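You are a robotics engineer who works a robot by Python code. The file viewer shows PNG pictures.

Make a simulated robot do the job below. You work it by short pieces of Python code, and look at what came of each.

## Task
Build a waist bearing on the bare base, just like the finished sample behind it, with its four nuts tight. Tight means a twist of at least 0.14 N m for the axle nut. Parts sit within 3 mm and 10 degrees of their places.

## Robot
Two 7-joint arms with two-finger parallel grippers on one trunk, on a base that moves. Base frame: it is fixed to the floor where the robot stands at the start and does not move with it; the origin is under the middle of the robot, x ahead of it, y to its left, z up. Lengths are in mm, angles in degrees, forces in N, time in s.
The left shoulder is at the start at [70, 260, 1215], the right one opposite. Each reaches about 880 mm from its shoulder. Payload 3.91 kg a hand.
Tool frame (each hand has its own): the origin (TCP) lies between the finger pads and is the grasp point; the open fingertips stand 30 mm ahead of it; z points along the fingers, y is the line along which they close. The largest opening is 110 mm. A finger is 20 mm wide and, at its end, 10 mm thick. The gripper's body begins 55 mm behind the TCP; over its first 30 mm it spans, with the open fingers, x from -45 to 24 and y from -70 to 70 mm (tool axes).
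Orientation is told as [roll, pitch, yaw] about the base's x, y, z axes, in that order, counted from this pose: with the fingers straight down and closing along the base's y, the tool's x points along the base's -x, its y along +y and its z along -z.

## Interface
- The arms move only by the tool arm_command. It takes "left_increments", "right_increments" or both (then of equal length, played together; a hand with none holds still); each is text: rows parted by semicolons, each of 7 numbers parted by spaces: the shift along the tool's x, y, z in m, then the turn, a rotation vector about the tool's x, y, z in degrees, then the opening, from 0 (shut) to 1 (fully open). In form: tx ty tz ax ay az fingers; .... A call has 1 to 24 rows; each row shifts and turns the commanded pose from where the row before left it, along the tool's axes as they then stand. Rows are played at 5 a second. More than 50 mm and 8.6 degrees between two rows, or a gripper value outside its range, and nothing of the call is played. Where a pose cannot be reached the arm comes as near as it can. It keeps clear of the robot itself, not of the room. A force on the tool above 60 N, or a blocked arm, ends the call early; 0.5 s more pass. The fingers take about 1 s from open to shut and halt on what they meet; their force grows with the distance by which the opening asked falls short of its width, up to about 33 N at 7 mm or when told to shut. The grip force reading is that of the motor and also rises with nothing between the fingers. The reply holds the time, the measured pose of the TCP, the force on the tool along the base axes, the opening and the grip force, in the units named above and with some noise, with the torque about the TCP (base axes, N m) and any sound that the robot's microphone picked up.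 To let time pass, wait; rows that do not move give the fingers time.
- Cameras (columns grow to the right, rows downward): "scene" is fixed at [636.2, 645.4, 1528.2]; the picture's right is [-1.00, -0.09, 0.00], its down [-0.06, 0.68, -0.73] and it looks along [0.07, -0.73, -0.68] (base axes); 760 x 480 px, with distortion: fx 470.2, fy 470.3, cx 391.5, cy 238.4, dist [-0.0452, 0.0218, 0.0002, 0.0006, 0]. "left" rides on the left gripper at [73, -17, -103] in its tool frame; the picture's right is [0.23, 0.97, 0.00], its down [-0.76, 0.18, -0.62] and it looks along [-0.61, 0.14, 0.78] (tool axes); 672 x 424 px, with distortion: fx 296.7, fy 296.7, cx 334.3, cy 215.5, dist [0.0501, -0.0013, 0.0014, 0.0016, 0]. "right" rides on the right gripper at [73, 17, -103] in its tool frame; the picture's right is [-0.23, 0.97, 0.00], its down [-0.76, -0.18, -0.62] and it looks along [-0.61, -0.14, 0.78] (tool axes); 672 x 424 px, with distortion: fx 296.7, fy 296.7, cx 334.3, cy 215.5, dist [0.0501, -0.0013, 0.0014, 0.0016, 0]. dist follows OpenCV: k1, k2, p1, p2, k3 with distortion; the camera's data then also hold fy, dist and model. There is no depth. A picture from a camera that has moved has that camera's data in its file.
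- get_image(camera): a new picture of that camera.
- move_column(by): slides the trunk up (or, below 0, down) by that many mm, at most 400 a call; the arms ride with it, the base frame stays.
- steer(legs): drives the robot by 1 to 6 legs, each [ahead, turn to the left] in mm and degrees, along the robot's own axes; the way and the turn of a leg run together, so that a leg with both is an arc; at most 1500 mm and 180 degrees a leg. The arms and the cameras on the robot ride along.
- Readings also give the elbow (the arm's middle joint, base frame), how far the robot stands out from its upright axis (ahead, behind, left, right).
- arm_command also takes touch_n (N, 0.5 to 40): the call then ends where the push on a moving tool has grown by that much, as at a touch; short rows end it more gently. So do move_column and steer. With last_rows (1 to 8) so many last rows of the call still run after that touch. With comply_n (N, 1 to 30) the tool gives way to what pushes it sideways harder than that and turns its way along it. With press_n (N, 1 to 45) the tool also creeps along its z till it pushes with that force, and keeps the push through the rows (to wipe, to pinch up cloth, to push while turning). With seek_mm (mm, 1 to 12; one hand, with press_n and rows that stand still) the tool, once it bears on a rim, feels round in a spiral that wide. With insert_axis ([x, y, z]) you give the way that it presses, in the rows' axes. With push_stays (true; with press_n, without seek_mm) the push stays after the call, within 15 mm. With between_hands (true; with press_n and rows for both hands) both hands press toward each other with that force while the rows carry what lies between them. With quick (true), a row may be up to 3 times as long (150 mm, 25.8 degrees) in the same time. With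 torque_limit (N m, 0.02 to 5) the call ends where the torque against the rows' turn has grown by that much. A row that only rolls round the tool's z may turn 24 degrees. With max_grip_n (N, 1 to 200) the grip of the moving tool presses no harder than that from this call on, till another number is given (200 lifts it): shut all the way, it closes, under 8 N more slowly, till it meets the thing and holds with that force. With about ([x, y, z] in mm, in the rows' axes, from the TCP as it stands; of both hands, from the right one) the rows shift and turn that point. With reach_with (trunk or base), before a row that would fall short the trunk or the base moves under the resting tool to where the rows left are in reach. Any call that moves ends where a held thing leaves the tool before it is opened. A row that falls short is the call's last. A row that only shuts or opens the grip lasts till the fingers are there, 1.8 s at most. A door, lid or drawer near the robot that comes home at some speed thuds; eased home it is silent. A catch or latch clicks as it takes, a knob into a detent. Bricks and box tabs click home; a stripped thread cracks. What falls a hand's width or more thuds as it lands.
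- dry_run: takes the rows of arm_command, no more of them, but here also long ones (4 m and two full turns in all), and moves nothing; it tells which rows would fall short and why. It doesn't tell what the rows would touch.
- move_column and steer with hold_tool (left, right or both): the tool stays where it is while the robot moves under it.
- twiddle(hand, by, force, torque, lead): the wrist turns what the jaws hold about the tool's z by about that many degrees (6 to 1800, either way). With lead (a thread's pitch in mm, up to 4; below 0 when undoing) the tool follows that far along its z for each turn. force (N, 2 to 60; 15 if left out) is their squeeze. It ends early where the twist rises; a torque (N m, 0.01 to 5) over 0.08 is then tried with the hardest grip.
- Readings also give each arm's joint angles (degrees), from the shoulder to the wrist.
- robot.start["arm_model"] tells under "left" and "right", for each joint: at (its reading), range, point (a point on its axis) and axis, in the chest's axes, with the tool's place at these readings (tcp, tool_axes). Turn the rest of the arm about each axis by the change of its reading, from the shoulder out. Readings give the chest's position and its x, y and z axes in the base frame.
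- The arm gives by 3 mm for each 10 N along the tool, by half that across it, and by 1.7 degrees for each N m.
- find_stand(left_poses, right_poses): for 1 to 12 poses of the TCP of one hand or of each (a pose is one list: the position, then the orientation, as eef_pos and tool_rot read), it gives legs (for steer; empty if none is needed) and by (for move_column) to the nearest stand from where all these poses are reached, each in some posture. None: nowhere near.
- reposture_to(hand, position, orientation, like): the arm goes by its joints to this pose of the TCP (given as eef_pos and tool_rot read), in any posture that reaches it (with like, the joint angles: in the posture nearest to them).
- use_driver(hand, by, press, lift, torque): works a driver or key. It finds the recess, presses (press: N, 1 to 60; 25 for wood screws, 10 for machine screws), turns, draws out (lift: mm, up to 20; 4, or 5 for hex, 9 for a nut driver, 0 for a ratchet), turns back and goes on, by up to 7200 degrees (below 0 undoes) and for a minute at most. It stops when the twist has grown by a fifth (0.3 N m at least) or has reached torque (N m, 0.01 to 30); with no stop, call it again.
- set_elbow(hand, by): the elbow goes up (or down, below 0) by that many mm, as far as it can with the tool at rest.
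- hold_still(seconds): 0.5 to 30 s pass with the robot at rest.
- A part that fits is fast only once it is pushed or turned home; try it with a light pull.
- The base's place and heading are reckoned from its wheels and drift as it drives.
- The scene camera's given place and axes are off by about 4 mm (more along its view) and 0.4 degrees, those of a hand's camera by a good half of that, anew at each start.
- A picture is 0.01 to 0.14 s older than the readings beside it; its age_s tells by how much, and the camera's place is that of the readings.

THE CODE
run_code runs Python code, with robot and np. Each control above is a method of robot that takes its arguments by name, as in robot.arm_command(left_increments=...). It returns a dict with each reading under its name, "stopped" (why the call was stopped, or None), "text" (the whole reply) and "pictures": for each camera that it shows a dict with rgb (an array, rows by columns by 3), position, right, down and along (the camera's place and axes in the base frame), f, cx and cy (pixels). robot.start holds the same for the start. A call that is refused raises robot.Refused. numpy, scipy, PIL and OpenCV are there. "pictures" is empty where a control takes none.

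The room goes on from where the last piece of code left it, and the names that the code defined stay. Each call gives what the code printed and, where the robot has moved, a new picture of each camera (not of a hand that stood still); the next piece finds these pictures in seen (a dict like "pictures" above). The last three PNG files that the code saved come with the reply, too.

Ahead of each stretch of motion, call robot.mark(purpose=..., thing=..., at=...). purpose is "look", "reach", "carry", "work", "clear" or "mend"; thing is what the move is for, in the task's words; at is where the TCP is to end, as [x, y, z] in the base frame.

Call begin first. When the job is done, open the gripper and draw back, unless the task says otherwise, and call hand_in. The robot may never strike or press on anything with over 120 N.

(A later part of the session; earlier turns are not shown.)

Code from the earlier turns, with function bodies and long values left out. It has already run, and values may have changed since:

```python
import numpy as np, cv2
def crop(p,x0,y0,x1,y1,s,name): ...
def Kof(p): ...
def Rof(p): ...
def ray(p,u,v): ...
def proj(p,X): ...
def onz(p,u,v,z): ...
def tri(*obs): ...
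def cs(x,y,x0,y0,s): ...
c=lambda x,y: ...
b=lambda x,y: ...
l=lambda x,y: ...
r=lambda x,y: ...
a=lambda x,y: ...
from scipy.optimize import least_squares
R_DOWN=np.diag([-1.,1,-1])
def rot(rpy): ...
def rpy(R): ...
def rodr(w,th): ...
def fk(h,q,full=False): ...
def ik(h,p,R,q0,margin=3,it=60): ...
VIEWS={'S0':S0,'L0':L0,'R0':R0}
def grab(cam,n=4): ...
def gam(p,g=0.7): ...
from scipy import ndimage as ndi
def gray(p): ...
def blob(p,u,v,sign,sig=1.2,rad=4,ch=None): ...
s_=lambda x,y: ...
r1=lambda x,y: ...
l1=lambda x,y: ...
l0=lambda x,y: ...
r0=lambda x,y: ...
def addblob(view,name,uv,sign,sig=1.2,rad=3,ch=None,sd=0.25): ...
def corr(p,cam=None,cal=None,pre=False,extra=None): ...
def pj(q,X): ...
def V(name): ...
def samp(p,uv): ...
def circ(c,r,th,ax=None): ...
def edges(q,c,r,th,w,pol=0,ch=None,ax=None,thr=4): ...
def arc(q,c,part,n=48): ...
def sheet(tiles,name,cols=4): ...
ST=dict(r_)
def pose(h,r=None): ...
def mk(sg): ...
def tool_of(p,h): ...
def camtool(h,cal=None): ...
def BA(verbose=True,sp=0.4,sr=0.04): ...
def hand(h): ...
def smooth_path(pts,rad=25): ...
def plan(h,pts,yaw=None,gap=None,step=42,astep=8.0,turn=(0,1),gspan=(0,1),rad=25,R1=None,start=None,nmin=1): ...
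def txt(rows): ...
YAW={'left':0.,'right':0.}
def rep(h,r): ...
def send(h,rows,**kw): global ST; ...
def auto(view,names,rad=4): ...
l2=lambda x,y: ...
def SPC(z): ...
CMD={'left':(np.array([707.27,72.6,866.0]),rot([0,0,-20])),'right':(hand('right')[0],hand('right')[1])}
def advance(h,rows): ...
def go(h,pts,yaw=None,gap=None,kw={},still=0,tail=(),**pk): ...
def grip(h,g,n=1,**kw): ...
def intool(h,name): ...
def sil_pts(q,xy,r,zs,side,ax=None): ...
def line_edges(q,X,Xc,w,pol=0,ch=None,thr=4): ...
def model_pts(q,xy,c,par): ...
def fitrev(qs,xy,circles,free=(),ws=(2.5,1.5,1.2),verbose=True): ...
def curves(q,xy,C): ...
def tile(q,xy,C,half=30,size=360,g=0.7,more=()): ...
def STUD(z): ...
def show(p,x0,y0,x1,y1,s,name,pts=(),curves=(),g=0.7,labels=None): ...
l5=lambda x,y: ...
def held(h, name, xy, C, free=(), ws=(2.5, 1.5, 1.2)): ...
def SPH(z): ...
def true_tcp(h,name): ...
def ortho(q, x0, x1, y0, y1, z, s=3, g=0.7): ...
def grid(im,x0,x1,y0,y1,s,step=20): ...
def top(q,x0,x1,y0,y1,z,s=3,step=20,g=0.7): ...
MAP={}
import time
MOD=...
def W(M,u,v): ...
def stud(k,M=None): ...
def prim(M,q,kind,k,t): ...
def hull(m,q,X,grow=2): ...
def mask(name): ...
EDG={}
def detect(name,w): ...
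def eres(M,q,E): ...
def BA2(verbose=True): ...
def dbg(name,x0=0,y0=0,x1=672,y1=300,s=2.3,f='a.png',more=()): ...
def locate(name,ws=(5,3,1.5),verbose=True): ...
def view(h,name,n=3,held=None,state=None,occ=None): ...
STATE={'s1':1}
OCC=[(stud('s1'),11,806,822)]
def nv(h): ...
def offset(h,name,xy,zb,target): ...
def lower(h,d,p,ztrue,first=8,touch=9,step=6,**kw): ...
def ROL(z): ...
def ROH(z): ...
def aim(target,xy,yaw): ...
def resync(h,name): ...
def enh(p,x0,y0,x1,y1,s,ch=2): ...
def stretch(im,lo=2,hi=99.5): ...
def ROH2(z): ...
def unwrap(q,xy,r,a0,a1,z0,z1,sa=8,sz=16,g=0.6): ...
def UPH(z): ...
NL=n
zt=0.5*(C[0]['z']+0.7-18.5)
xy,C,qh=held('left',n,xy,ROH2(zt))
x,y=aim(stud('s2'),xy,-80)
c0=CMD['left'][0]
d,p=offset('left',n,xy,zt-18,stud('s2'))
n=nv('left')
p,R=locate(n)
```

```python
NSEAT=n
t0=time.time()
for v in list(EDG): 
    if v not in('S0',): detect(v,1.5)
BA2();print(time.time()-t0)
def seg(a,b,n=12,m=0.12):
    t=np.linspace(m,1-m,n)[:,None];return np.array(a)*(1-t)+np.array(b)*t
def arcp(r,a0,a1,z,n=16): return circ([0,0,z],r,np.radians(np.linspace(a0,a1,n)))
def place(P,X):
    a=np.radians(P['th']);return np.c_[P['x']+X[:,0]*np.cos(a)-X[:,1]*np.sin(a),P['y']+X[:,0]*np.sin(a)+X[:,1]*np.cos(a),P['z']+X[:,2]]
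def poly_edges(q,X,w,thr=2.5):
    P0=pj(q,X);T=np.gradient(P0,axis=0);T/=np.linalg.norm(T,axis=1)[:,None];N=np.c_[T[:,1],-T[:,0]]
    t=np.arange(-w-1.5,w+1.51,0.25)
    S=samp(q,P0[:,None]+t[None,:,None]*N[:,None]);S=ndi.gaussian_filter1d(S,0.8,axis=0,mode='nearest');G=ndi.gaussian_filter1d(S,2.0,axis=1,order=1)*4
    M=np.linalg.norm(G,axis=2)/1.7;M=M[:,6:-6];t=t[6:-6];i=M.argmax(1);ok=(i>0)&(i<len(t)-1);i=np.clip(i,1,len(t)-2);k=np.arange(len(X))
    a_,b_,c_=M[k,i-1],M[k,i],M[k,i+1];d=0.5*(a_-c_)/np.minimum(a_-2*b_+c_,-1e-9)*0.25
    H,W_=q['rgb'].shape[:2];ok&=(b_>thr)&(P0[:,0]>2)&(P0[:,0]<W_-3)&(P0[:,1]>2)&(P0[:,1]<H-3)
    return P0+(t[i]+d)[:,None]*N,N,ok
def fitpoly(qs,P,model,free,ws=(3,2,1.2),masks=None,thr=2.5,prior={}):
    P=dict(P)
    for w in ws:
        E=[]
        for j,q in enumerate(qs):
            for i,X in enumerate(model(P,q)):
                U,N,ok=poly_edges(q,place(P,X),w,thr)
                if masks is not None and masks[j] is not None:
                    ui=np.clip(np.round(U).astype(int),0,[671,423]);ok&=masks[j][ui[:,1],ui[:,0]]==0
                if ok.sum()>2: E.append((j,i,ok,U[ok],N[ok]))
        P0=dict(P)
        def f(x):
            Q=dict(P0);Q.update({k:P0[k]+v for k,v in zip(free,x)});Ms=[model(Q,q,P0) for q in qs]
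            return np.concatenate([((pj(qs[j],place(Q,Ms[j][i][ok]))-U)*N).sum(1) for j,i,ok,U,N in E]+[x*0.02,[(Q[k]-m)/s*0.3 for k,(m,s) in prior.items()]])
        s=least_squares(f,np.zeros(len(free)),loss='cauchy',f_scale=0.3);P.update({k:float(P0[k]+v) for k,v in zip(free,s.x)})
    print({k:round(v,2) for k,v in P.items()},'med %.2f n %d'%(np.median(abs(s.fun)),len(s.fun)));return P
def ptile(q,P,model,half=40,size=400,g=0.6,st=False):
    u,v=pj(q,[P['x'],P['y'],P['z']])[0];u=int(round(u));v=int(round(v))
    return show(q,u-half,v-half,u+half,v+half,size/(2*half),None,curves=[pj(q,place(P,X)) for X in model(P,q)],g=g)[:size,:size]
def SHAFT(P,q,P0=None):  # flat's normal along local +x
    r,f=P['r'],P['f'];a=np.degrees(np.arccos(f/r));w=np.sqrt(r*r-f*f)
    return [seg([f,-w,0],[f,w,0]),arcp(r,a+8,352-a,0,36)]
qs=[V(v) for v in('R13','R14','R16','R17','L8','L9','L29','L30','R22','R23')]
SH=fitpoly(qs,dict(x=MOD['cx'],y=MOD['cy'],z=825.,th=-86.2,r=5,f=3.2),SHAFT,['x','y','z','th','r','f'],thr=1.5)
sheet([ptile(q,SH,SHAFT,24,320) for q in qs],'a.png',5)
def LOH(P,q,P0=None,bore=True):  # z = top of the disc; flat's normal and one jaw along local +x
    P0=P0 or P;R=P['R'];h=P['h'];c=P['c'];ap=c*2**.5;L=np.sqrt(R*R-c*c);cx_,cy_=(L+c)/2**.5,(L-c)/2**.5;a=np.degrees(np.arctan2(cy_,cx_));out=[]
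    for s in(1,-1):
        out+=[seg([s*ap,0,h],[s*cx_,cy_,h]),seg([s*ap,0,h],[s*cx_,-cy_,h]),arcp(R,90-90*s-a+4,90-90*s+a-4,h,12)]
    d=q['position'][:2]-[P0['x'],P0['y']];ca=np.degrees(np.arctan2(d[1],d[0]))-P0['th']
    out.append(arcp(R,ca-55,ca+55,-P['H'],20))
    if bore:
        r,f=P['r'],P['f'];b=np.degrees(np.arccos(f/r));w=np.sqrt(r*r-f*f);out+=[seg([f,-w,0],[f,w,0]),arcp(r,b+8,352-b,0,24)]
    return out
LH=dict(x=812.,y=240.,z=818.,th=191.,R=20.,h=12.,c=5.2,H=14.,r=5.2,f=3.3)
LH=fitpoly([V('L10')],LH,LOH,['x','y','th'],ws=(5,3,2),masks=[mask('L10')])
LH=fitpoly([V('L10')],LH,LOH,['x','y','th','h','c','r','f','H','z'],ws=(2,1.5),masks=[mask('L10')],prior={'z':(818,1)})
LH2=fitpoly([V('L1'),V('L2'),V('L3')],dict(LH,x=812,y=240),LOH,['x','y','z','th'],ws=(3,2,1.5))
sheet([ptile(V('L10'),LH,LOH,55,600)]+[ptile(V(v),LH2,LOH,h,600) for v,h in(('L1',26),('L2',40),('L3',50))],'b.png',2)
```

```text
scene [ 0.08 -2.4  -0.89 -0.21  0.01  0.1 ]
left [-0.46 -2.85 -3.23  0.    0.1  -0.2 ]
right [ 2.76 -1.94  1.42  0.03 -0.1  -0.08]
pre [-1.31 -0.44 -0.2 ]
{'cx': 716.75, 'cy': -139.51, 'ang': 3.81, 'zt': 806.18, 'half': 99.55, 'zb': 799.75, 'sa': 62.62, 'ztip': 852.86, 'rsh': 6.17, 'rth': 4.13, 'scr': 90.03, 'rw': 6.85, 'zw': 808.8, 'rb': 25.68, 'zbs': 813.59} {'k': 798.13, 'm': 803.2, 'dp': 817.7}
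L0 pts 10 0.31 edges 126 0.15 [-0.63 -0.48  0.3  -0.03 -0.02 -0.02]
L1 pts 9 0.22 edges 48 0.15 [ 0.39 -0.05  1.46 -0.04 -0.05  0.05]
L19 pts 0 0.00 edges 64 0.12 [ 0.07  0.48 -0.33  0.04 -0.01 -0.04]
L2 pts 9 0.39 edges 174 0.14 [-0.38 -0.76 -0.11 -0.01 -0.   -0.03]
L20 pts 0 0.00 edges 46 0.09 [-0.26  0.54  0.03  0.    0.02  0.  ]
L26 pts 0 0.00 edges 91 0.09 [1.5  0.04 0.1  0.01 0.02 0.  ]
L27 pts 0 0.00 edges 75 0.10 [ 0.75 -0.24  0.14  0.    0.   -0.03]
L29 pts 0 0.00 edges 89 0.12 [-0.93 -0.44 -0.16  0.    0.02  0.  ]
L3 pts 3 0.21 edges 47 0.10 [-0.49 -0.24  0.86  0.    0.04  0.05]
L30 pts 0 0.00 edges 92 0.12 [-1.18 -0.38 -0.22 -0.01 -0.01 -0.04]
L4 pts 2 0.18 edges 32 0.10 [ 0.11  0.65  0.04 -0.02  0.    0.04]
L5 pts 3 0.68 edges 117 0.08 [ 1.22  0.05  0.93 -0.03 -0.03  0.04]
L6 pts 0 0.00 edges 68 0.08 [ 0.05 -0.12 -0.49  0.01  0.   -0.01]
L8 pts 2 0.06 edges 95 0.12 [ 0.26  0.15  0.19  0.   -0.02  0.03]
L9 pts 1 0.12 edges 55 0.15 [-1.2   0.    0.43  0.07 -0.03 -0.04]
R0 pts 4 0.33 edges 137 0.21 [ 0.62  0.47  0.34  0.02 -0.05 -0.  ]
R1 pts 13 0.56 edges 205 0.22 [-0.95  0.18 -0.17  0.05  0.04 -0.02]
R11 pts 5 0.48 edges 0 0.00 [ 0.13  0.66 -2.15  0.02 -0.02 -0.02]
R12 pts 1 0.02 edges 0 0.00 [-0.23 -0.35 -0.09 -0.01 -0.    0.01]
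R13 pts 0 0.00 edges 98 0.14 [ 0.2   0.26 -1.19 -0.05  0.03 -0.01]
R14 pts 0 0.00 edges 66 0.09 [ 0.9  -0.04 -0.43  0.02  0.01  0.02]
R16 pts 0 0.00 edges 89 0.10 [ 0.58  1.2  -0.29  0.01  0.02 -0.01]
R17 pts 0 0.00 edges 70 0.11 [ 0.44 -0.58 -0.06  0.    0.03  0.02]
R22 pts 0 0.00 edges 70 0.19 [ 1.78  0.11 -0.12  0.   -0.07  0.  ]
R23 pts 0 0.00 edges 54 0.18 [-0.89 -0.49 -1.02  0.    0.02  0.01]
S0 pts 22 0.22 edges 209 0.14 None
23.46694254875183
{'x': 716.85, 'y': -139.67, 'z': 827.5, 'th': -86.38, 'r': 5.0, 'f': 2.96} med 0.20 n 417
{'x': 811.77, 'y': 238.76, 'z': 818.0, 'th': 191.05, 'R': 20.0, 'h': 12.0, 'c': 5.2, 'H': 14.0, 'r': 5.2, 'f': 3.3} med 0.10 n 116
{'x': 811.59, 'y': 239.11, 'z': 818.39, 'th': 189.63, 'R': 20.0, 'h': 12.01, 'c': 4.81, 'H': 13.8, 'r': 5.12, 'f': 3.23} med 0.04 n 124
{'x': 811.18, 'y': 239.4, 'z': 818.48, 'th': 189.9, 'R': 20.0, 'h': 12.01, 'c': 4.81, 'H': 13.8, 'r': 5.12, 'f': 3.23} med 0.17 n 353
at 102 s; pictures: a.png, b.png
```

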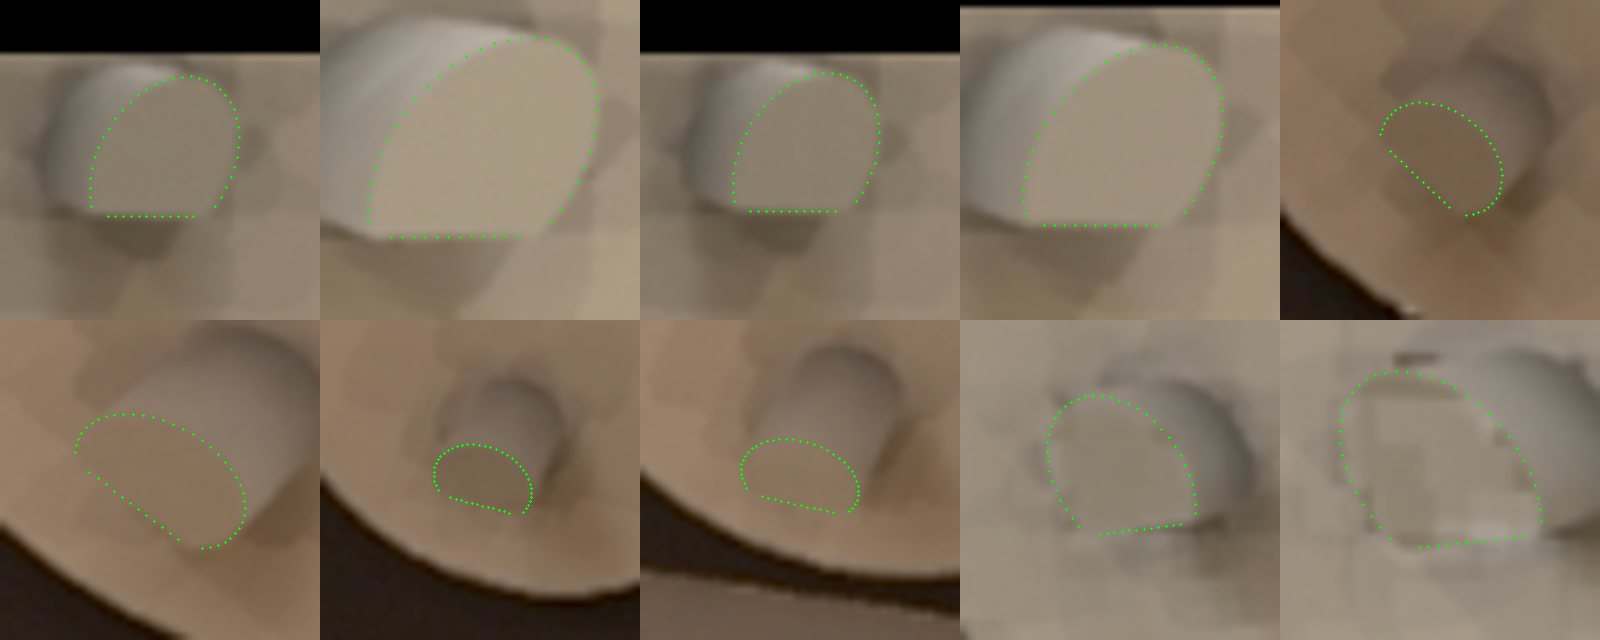

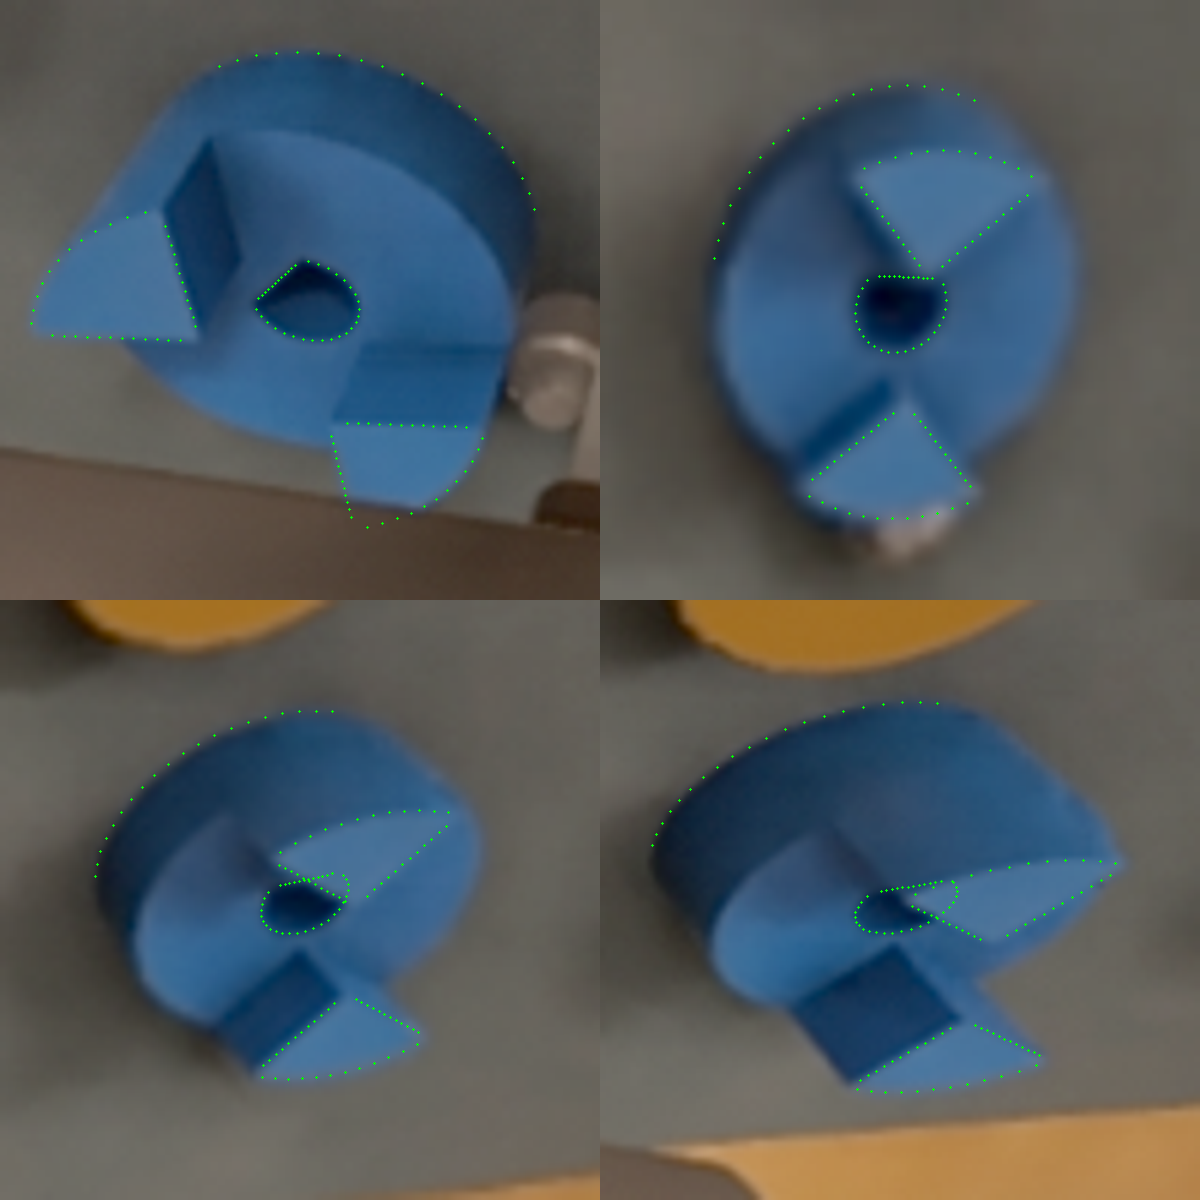

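```python
resync('left',NSEAT)
x,y=811.4,239.3;c0=CMD['left'][0]
robot.mark(purpose='clear',thing='fourth roller',at=[775,-72,895])
grip('left',40)
robot.mark(purpose='reach',thing='lower coupling hub',at=[x,y,838.5])
go('left',[[c0[0],c0[1],908],[x,y,900],[x,y,838.5]],yaw=-125.2,gap=54,gspan=(0.25,0.6),turn=(0.15,0.8),rad=25,still=1,tail=[0])
n=nv('left');view('left',n,held=None);NL=n
def toolcam(h,name):
    q=camtool(h);q['rgb']=VIEWS[name]['rgb'];q['position']=R_DOWN@q['position'];q['R']=q['R']@R_DOWN.T;q['right'],q['down'],q['along']=q['R'];return q
def fmask(name):
    p=VIEWS[name];h0,o0=p.get('held'),p.get('occ');p['held']=None;p['occ']=[];m=mask(name);p['held'],p['occ']=h0,o0;return m
qh=toolcam('left',n)
HL=fitpoly([qh],dict(LH,x=0,y=0,z=-20.,th=315.),LOH,['x','y','th'],ws=(5,3,2),masks=[fmask(n)])
HL=fitpoly([qh],HL,LOH,['x','y','th','z'],ws=(2,1.5),masks=[fmask(n)])
sheet([ptile(qh,HL,LOH,64,900)],'a.png')
```

```text
left t 102.5 cam-tcp [776.92 -71.53 857.83] [  0.06  -0.17 -80.3 ] | read [775.6, -72.4, 857.1] F [1.1, 0.2, 1.0] T [0.0, -0.03, 0.03] gap 39.9 grip 0.0 q [93, 0, -116, 80, -65, 7, 90] stopped: None
    ["left joints allow a turn about the tool's z of: [280.0, -90.0]"]
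left t 106.7 cam-tcp [811.88 239.35 836.42] [   0.22    0.12 -125.56] | read [812.8, 238.4, 836.6] F [-0.1, -0.1, 0.4] T [0.05, 0.01, 0.0] gap 38.5 grip 33.5 q [94, 34, -126, 81, -57, 8, 13] stopped: None
    ["left joints allow a turn about the tool's z of: [190.0, -170.0]"]
{'x': 2.04, 'y': 0.33, 'z': -20.0, 'th': 314.36, 'R': 20.0, 'h': 12.01, 'c': 4.81, 'H': 13.8, 'r': 5.12, 'f': 3.23} med 0.25 n 103
{'x': 0.93, 'y': 0.04, 'z': -18.13, 'th': 314.67, 'R': 20.0, 'h': 12.01, 'c': 4.81, 'H': 13.8, 'r': 5.12, 'f': 3.23} med 0.08 n 105
at 107 s; pictures: scene, left, a.png
```

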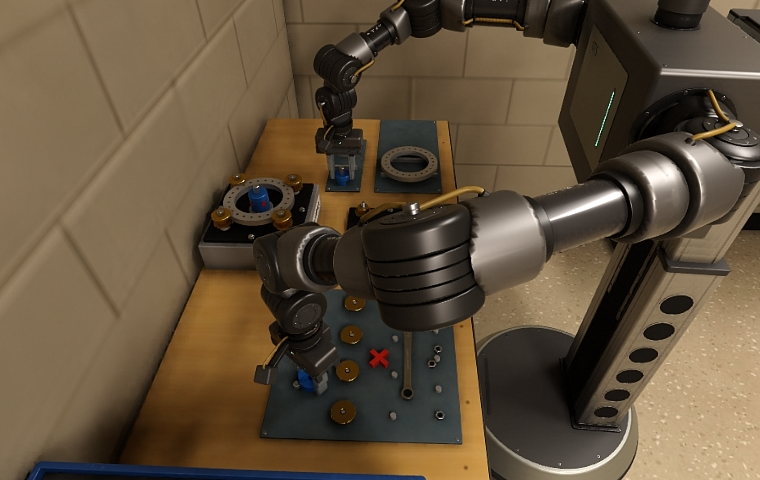

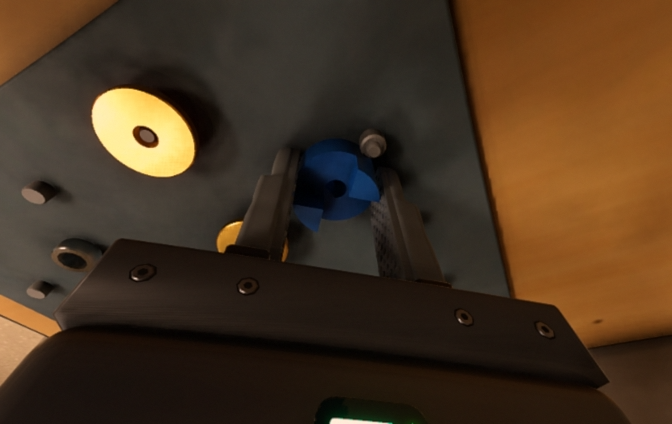

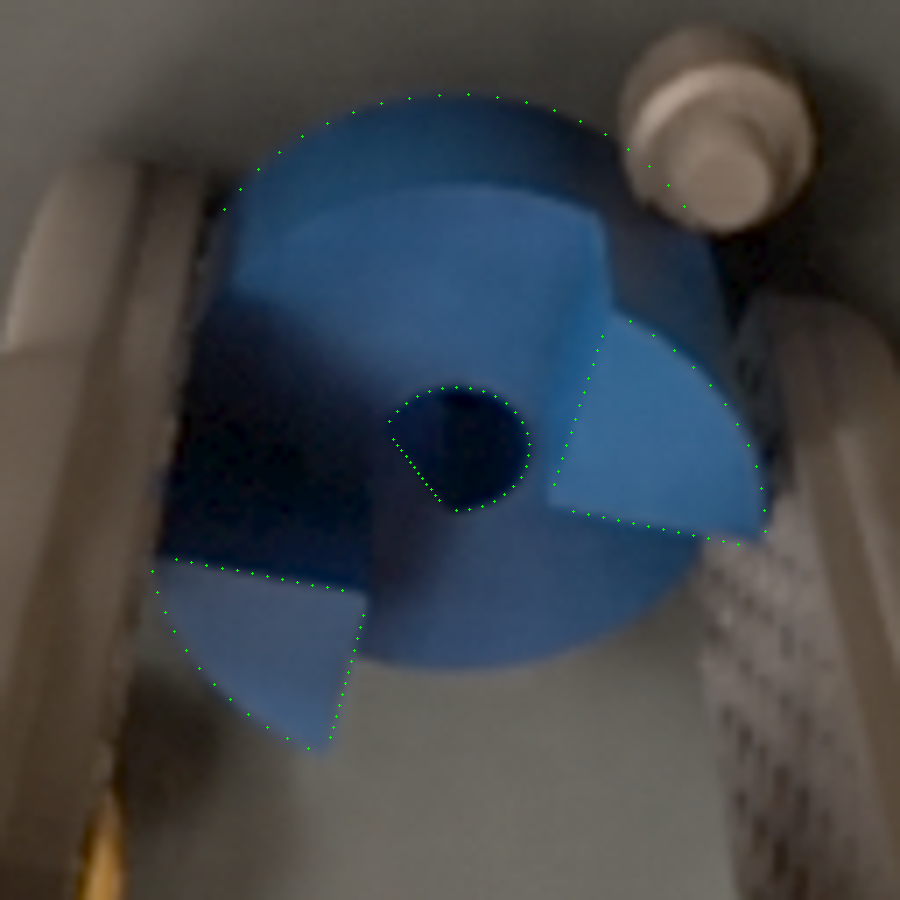

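```python
CEN=np.array([0.5*(SH['x']+MOD['cx']),0.5*(SH['y']+MOD['cy'])])
yw=-86.25-HL['th']+360;x,y=aim(CEN,[HL['x'],HL['y']],yw);c0=CMD['left'][0];print(yw,x,y)
robot.mark(purpose='carry',thing='lower coupling hub onto the motor shaft',at=[x,y,846])
go('left',[[c0[0],c0[1],900],[x,y,908],[x,y,867]],yaw=yw,turn=(0.12,0.88),still=2)
n=nv('left');view('left',n,held=(20,6,33));p,R=locate(n);dbg(n)
qh=toolcam('left',n);HL2=fitpoly([qh],HL,LOH,['x','y','th','z'],ws=(2,1.5),masks=[fmask(n)])
d,p=offset('left',n,[HL2['x'],HL2['y']],HL2['z']-14,CEN);print('flat',rpy(R)[2]+HL2['th']-360)
sheet([ptile(qh,HL2,LOH,64,700)],'b.png')
```

```text
-40.92468886518742 716.070353539174 -139.00810554050872
left t 111.2 cam-tcp [ 715.65 -140.07  864.8 ] [ -0.    -0.08 -41.22] | read [715.2, -140.4, 865.6] F [0.6, -0.2, 0.3] T [0.0, 0.03, 0.01] gap 38.5 grip 33.3 q [92, -7, -113, 84, -67, 5, 141] stopped: None
    ["left joints allow a turn about the tool's z of: [330.0, -30.0]"]
L32 n 50 med 0.13 extra [ 0.11 -0.18  0.02  0.15  0.   -0.04] sd [0.29 0.76 0.29] tcp [ 715.73 -140.03  864.73] [  0.1    0.02 -41.26]
{'x': 1.06, 'y': 0.09, 'z': -18.23, 'th': 314.94, 'R': 20.0, 'h': 12.01, 'c': 4.81, 'H': 13.8, 'r': 5.12, 'f': 3.23} med 0.14 n 103
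part bottom at [ 716.62 -140.62  832.5 ] shift [0.18 1.02] true-cmd [-0.34 -1.02 -2.27]
flat -86.31745693003813
at 111 s; pictures: scene, left, a.png, b.png
```

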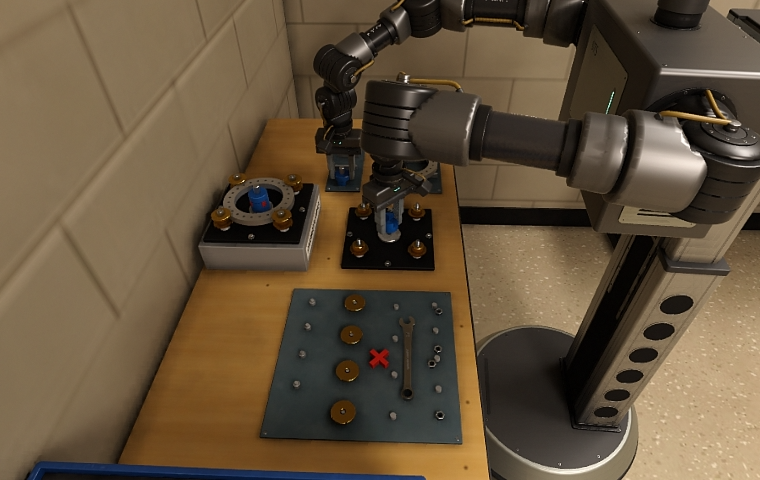

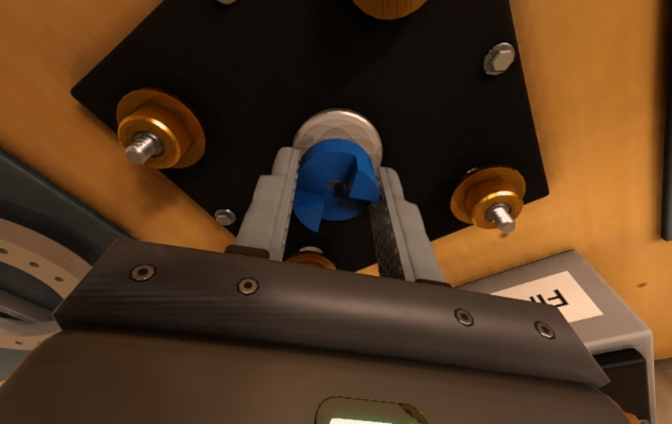

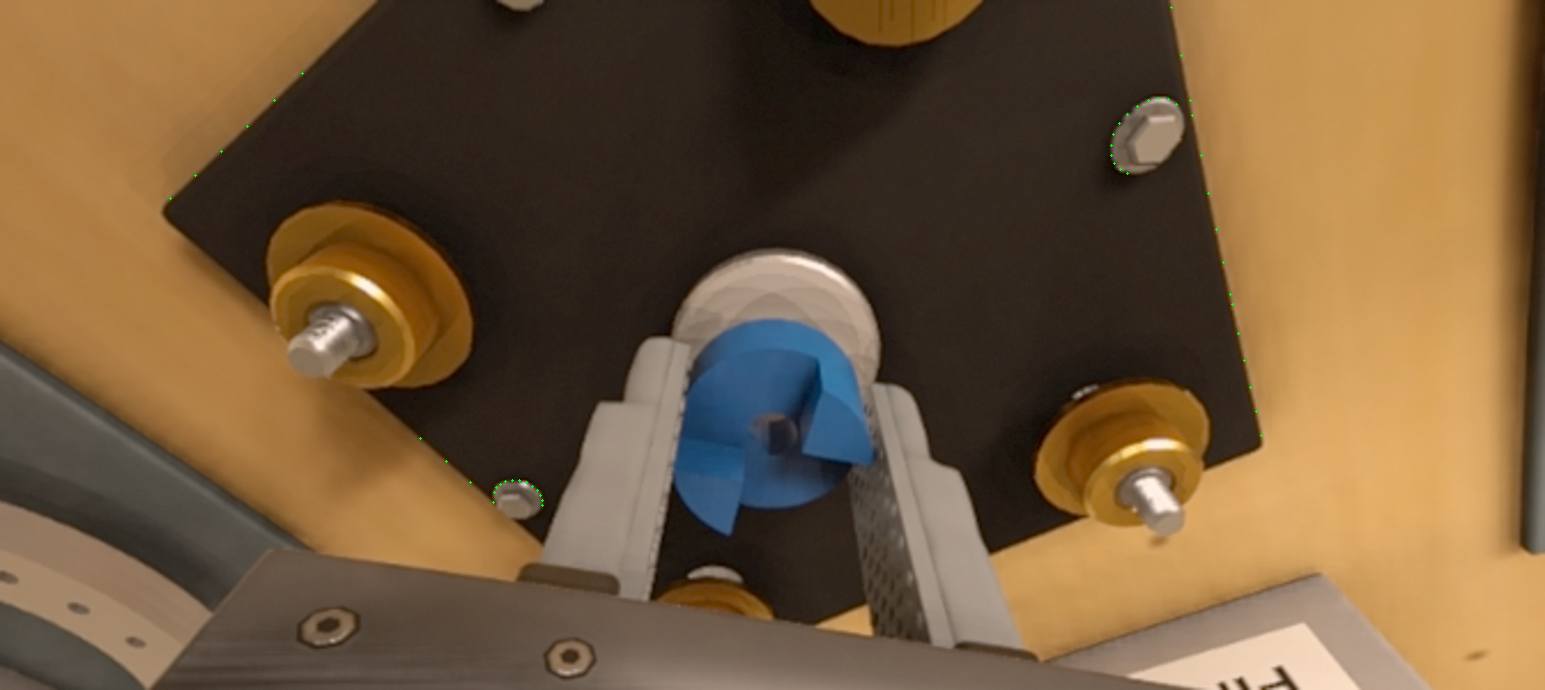

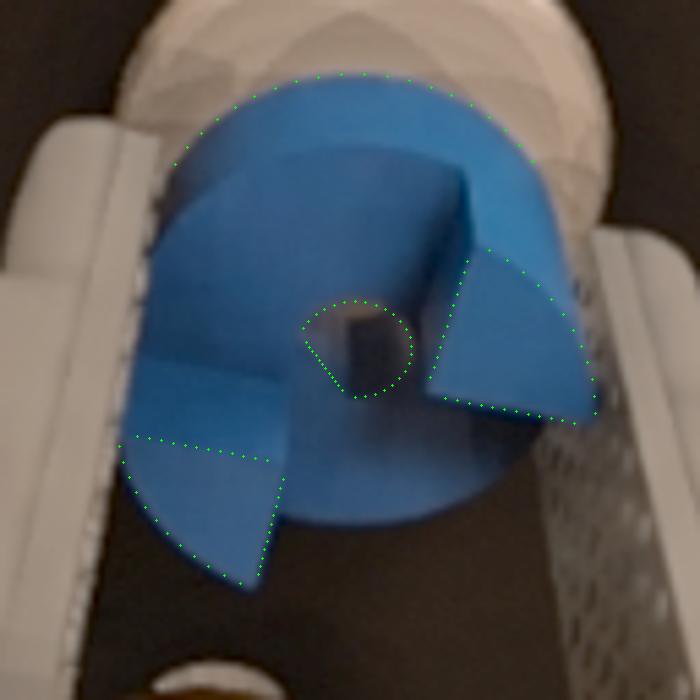

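```python
BN=[dict(z=810.,r=26,part=[(-75,75)],pol=-1,n=70)]
for v in('L8','L9','L29','L30','L2'):
    fitrev([V(v)],CEN,BN,free=[])
xyb,Cb=fitrev([V(v) for v in('L8','L9','L29','L30','L2','R1')],CEN,BN,free=[('z',0),('r',0)])
Cb=[dict(Cb[0])]
for v in('L9','L29','L30',n):
    xy,_=fitrev([V(v)],CEN,Cb,free=[])
for k in('s3','s2'):
    xy,_=fitrev([V(n)],stud(k),[dict(z=MOD['ztip']-0.8,r=4,part=[(100,260)],pol=0,n=30),dict(z=MOD['ztip'],z0=-6,z1=-2,r=4.1,pol=0)],free=[]);print(k,xy-stud(k))
print(CEN)
```

```text
xy 716.99 -140.67 [z 810.0 r 26.00] med 0.16 n 41
xy 716.61 -140.82 [z 810.0 r 26.00] med 0.36 n 17
xy 716.59 -141.21 [z 810.0 r 26.00] med 0.16 n 40
xy 716.46 -141.64 [z 810.0 r 26.00] med 0.14 n 40
xy 717.29 -141.43 [z 810.0 r 26.00] med 0.14 n 44
xy 716.75 -139.72 [z 813.0 r 26.24] med 0.15 n 255
xy 716.85 -139.92 [z 813.0 r 26.24] med 0.09 n 44
xy 716.68 -139.68 [z 813.0 r 26.24] med 0.08 n 45
xy 716.79 -139.70 [z 813.0 r 26.24] med 0.08 n 45
xy 716.82 -139.74 [z 813.0 r 26.24] med 0.14 n 45
xy 658.39 -206.25 [z 852.1 r 4.00] [z 852.9 r 4.10] med 0.36 n 49
s3 [-0.  -0.1]
xy 775.48 -72.85 [z 852.1 r 4.00] [z 852.9 r 4.10] med 0.17 n 32
s2 [0.4 0. ]
[ 716.8 -139.6]
at 111 s; pictures: none, as the robot has not moved
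```

```python
lower('left',d,p,843,first=2.5,step=2.5,touch=7)
n=nv('left');STATE['c']=1;view('left',n,held=(20,6,33));p,R=locate(n)
qh=toolcam('left',n);HL3=fitpoly([qh],HL2,LOH,['x','y','th','z'],ws=(2,1.5),masks=[fmask(n)])
d,p=offset('left',n,[HL3['x'],HL3['y']],HL3['z']-14,CEN)
show(V(n),250,110,410,250,6,'a.png',g=0.6)
```

```text
left t 114.6 cam-tcp [ 716.73 -138.17  845.89] [  0.06  -0.13 -41.34] | read [716.7, -139.5, 846.6] F [0.4, 0.4, 0.7] T [0.01, -0.02, 0.03] gap 38.5 grip 32.9 q [92, -8, -115, 84, -65, 4, 141] stopped: stopped in row 13 (left hand): the force on the tool changed by as much as was asked; the commanded pose now lies on the row's line, as far along as the tool got
    ["left joints allow a turn about the tool's z of: [330.0, -40.0]", "stopped in row 13 (left hand): the force on the tool changed by as much as was asked; the commanded pose now lies on the row's line, as far along as the tool got"]
L33 n 52 med 0.14 extra [-1.25 -0.71  0.52  0.02  0.01  0.05] sd [0.26 0.37 0.21] tcp [ 715.49 -138.78  846.38] [  0.08  -0.11 -41.29]
{'x': 0.93, 'y': 0.07, 'z': -18.03, 'th': 315.01, 'R': 20.0, 'h': 12.01, 'c': 4.81, 'H': 13.8, 'r': 5.12, 'f': 3.23} med 0.12 n 109
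part bottom at [ 716.31 -139.34  814.35] shift [ 0.49 -0.25] true-cmd [-1.23 -0.6   0.49]
at 115 s; pictures: scene, left, a.png
```

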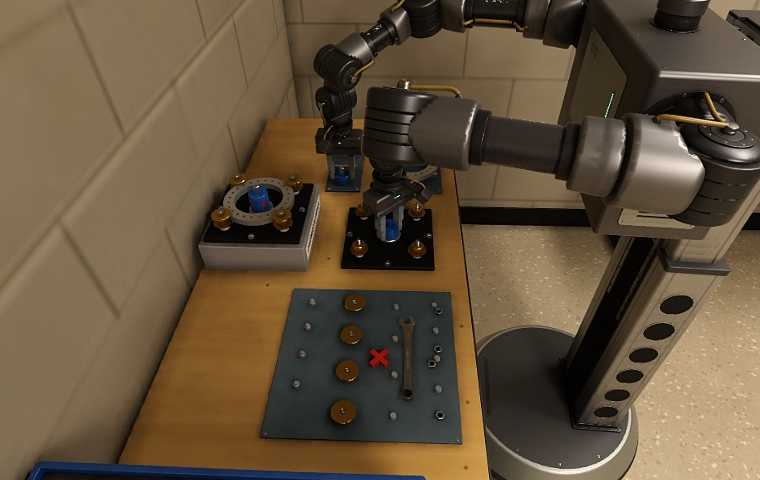

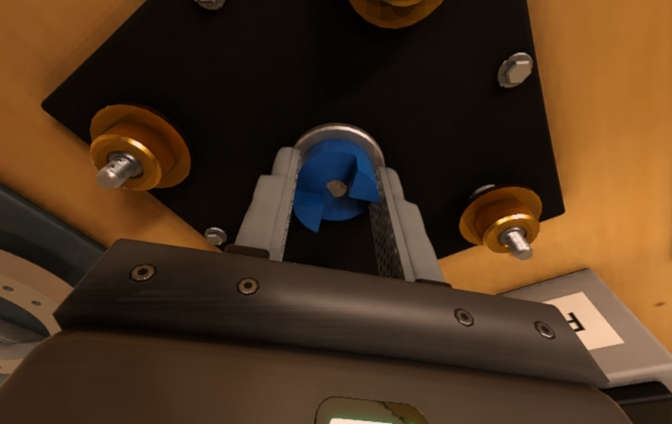

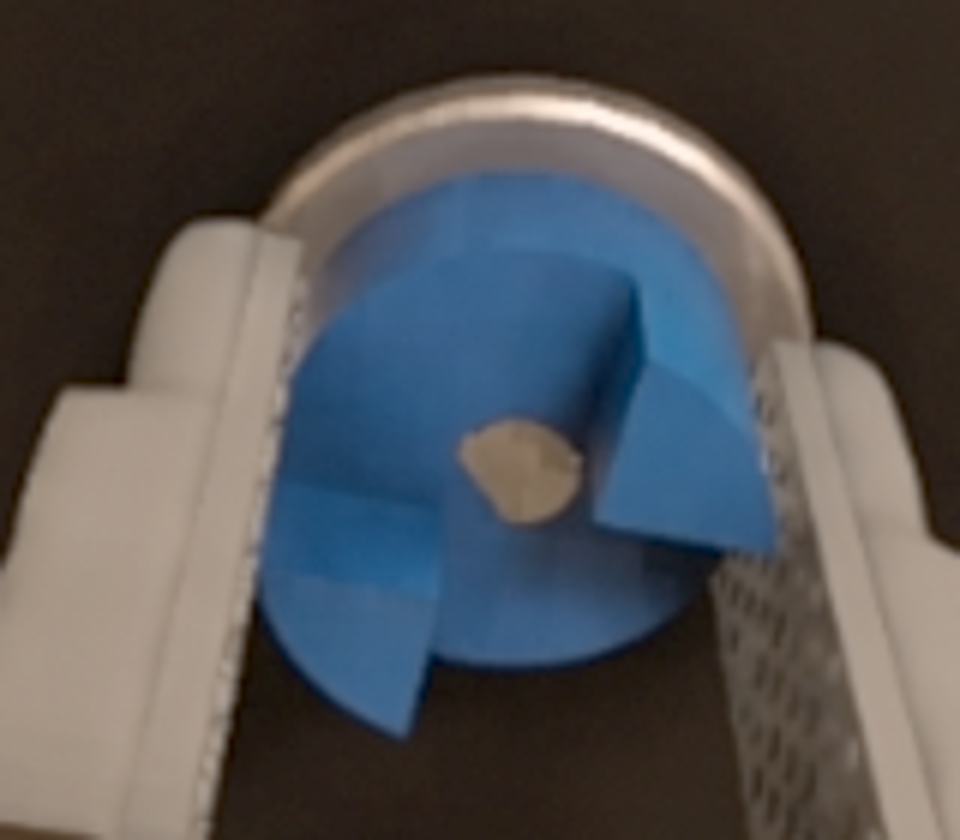

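```python
NSEAT=n
def SPI(P,q,P0=None):
    L,w=P['L'],P['w'];out=[]
    for k in range(4):
        a=np.radians(90*k);M=np.array([[np.cos(a),np.sin(a),0],[-np.sin(a),np.cos(a),0],[0,0,1]])
        out+=[seg([w,w,0],[L,w,0],10)@M,seg([w,-w,0],[L,-w,0],10)@M,seg([L,-w,0],[L,w,0],8,0.18)@M]
    return out
qs=[V(v) for v in('L2','L3','L4')]
SPd=fitpoly(qs,dict(x=699.5,y=184.,z=816.,th=54.,L=20.,w=4.6),SPI,['x','y','z','th'],ws=(4,3,2))
SPd=fitpoly(qs,SPd,SPI,['x','y','z','th','L','w'],ws=(2,1.5,1.2))
for q in qs: fitpoly([q],SPd,SPI,['x','y','th','L','w'],ws=(2,1.5,1.2))
sheet([ptile(q,SPd,SPI,h,560) for q,h in zip(qs,(40,56,70))],'a.png',3)
```

```text
{'x': 702.43, 'y': 185.7, 'z': 815.42, 'th': 50.62, 'L': 20.0, 'w': 4.6} med 0.24 n 340
{'x': 702.13, 'y': 185.37, 'z': 816.0, 'th': 50.86, 'L': 19.69, 'w': 4.43} med 0.20 n 342
{'x': 702.19, 'y': 185.41, 'z': 816.0, 'th': 50.81, 'L': 19.77, 'w': 4.52} med 0.05 n 117
{'x': 701.95, 'y': 185.27, 'z': 816.0, 'th': 50.75, 'L': 19.64, 'w': 4.42} med 0.07 n 117
{'x': 702.3, 'y': 185.37, 'z': 816.0, 'th': 50.63, 'L': 19.64, 'w': 4.4} med 0.07 n 117
at 115 s; pictures: a.png
```

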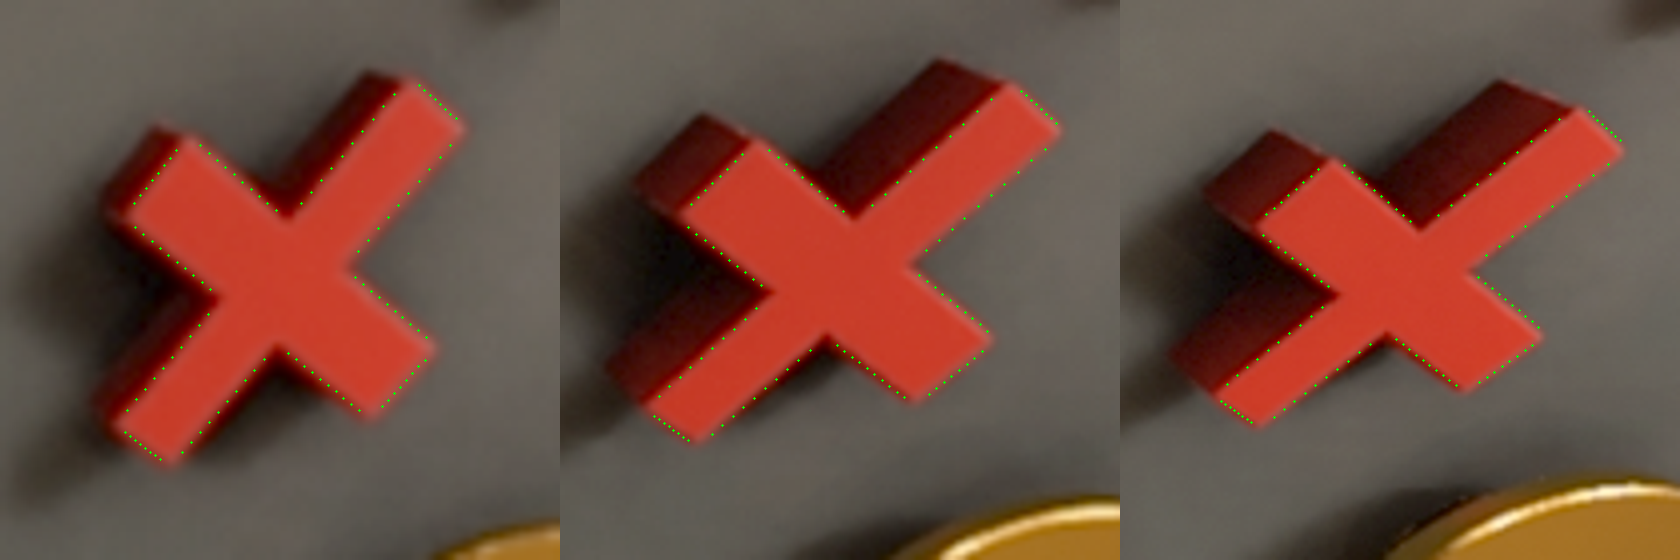

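```python
CMD['left']=(true_tcp('left',NSEAT)[0],rot([0,0,YAW['left']]))
OCC.append((CEN,21,813,841))
x,y=702.15,185.35;c0=CMD['left'][0]
robot.mark(purpose='clear',thing='lower coupling hub',at=[716,-139,895])
grip('left',48)
robot.mark(purpose='reach',thing='spider',at=[x,y,841])
go('left',[[c0[0],c0[1],908],[x,y,900],[x,y,858]],yaw=-39.0,turn=(0.15,0.8),rad=25,still=1)
n=nv('left');q=view('left',n)
P_=fitpoly([q],dict(SPd),SPI,['x','y','th','z'],ws=(4,2.5,1.5),masks=[fmask(n)])
P_=fitpoly([q],dict(SPd),SPI,['x','y','th'],ws=(4,2.5,1.5),masks=[fmask(n)])
sheet([ptile(q,P_,SPI,100,900)],'a.png');print(true_tcp('left',n)[0],rpy(true_tcp('left',n)[1]),CMD['left'][0])
```

```text
left t 115.4 cam-tcp [ 716.86 -138.35  845.64] [  0.05  -0.1  -41.34] | read [716.8, -139.6, 846.3] F [-0.6, -0.7, -0.4] T [-0.02, 0.02, 0.02] gap 47.3 grip 0.1 q [92, -8, -115, 83, -65, 4, 141] stopped: None
    ["left joints allow a turn about the tool's z of: [330.0, -40.0]"]
left t 118.8 cam-tcp [703.11 185.78 856.28] [  0.28  -0.23 -39.32] | read [703.9, 186.3, 857.3] F [-0.1, -0.1, 0.3] T [0.01, 0.02, -0.01] gap 47.3 grip 0.0 q [96, 40, -121, 112, -63, -6, 120] stopped: None
    ["left joints allow a turn about the tool's z of: [290.0, -50.0]"]
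{'x': 702.23, 'y': 185.61, 'z': 815.48, 'th': 50.71, 'L': 19.69, 'w': 4.43} med 0.10 n 116
{'x': 701.99, 'y': 185.74, 'z': 816.0, 'th': 50.71, 'L': 19.69, 'w': 4.43} med 0.11 n 115
[703.5 186.  856.8] [  0.3  -0.2 -39.3] [702.1 185.3 858. ]
at 119 s; pictures: scene, left, a.png
```

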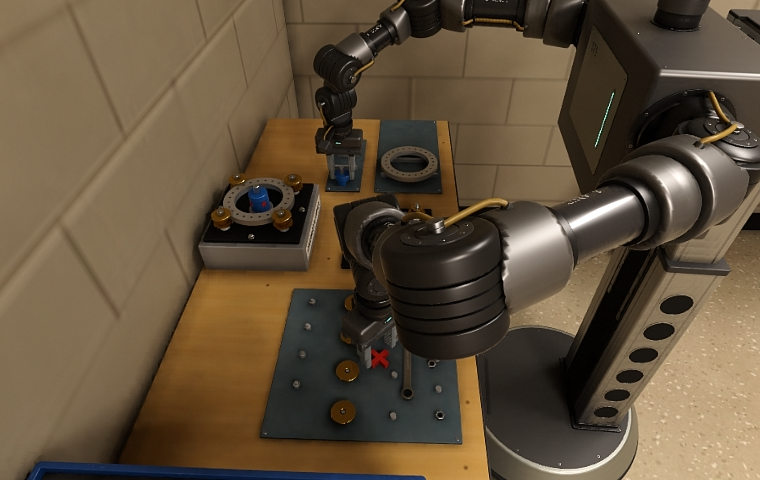

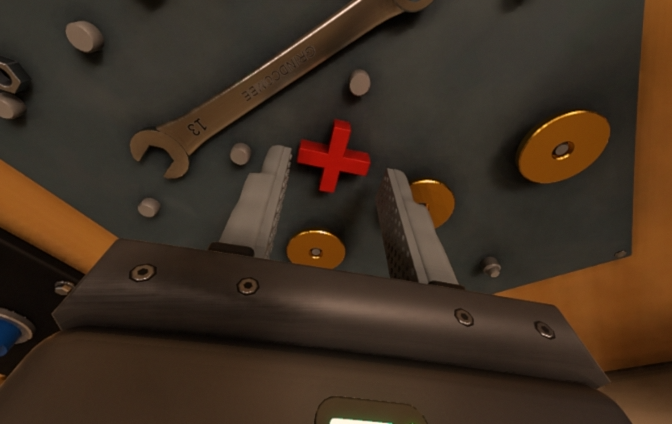

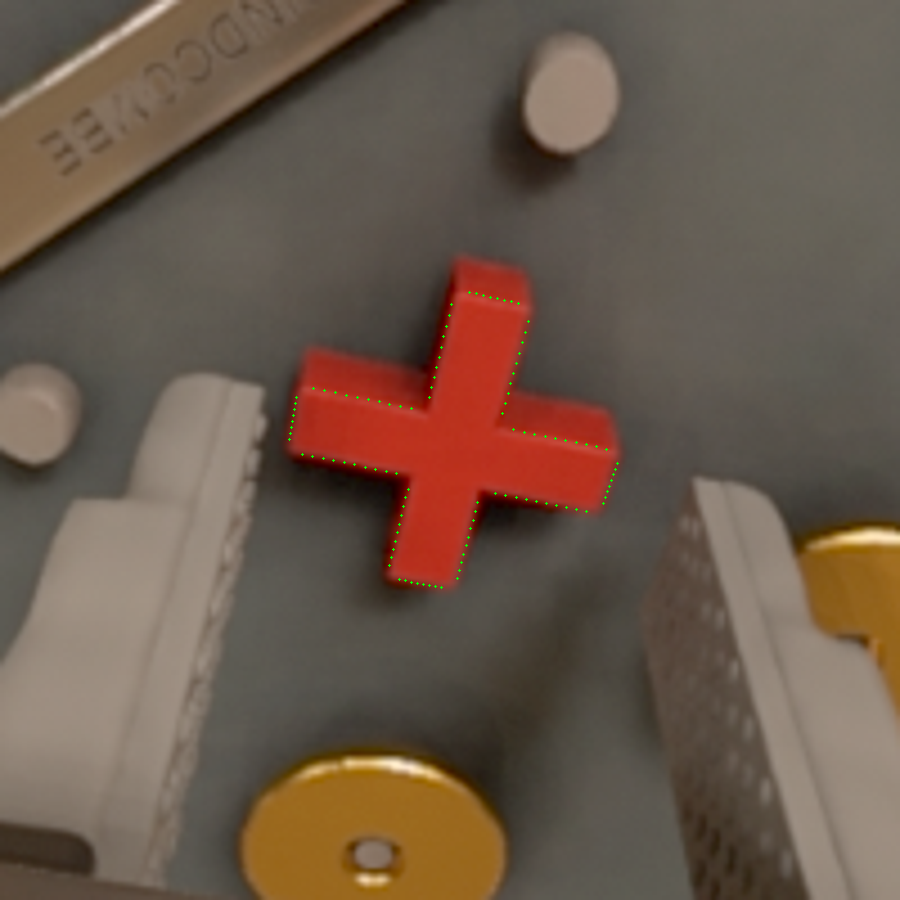

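```python
c0=CMD['left'][0]
go('left',[c0+[-1.4,-0.4,-16.3]],step=10,still=1,tail=[0],kw=dict(max_grip_n=14))
n=nv('left');view('left',n);NL=n;qh=toolcam('left',n)
HS=fitpoly([qh],dict(SPd,x=0,y=0,z=-25.,th=90.),SPI,['x','y','th'],ws=(4,2.5,1.5),masks=[fmask(n)])
HS=fitpoly([qh],HS,SPI,['x','y','th','z'],ws=(2,1.5),masks=[fmask(n)])
sheet([ptile(qh,HS,SPI,64,700)],'b.png')
assert 38<ST['left_finger_gap']<41 and abs(HS['z']+25)<2
yw=48.75-HS['th'];x,y=aim(CEN,[HS['x'],HS['y']],yw);c0=CMD['left'][0];print(yw,x,y)
robot.mark(purpose='carry',thing='spider into the lower hub',at=[x,y,866])
go('left',[[c0[0],c0[1],900],[x,y,912],[x,y,884]],yaw=yw,turn=(0.12,0.88),still=2,rad=20)
n=nv('left');view('left',n,held=(20,24,37));p,R=locate(n);dbg(n)
qh=toolcam('left',n);HS2=fitpoly([qh],HS,SPI,['x','y','th','z'],ws=(2,1.5),masks=[fmask(n)])
d,p=offset('left',n,[HS2['x'],HS2['y']],HS2['z']-12,CEN);print('arm',rpy(R)[2]+HS2['th'])
sheet([ptile(qh,HS2,SPI,64,800)],'c.png')
```

```text
left t 120.6 cam-tcp [700.4  185.   841.77] [  0.21  -0.08 -39.36] | read [701.4, 185.5, 842.2] F [-1.0, -0.3, -0.6] T [0.02, 0.01, -0.01] gap 39.0 grip 12.5 q [94, 40, -121, 110, -62, -7, 119] stopped: None
    ["left joints allow a turn about the tool's z of: [290.0, -50.0]"]
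{'x': -0.36, 'y': -0.17, 'z': -25.0, 'th': 90.2, 'L': 19.69, 'w': 4.43} med 0.15 n 93
{'x': 0.11, 'y': -0.05, 'z': -25.82, 'th': 90.17, 'L': 19.69, 'w': 4.43} med 0.09 n 94
-41.42078209916782 716.7515999045157 -139.4785074736344
left t 123.9 cam-tcp [ 716.1  -139.24  882.86] [  0.27  -0.21 -41.64] | read [717.5, -139.4, 883.1] F [-0.4, -0.2, -1.0] T [0.0, 0.02, 0.03] gap 39.0 grip 12.5 q [94, -7, -113, 86, -67, 5, 142] stopped: None
    ["left joints allow a turn about the tool's z of: [330.0, -30.0]"]
L36 n 48 med 0.10 extra [ 0.2  -0.42  0.26  0.01 -0.    0.05] sd [0.32 0.4  0.24] tcp [ 716.33 -139.59  883.11] [  0.28  -0.21 -41.59]
{'x': 2.3, 'y': 0.5, 'z': -28.72, 'th': 90.15, 'L': 19.69, 'w': 4.43} med 0.24 n 91
part bottom at [ 718.62 -140.69  842.4 ] shift [-1.82  1.1 ] true-cmd [-0.42 -0.11 -0.89]
arm 48.5648973895493
at 124 s; pictures: scene, left, b.png, a.png, c.png
```

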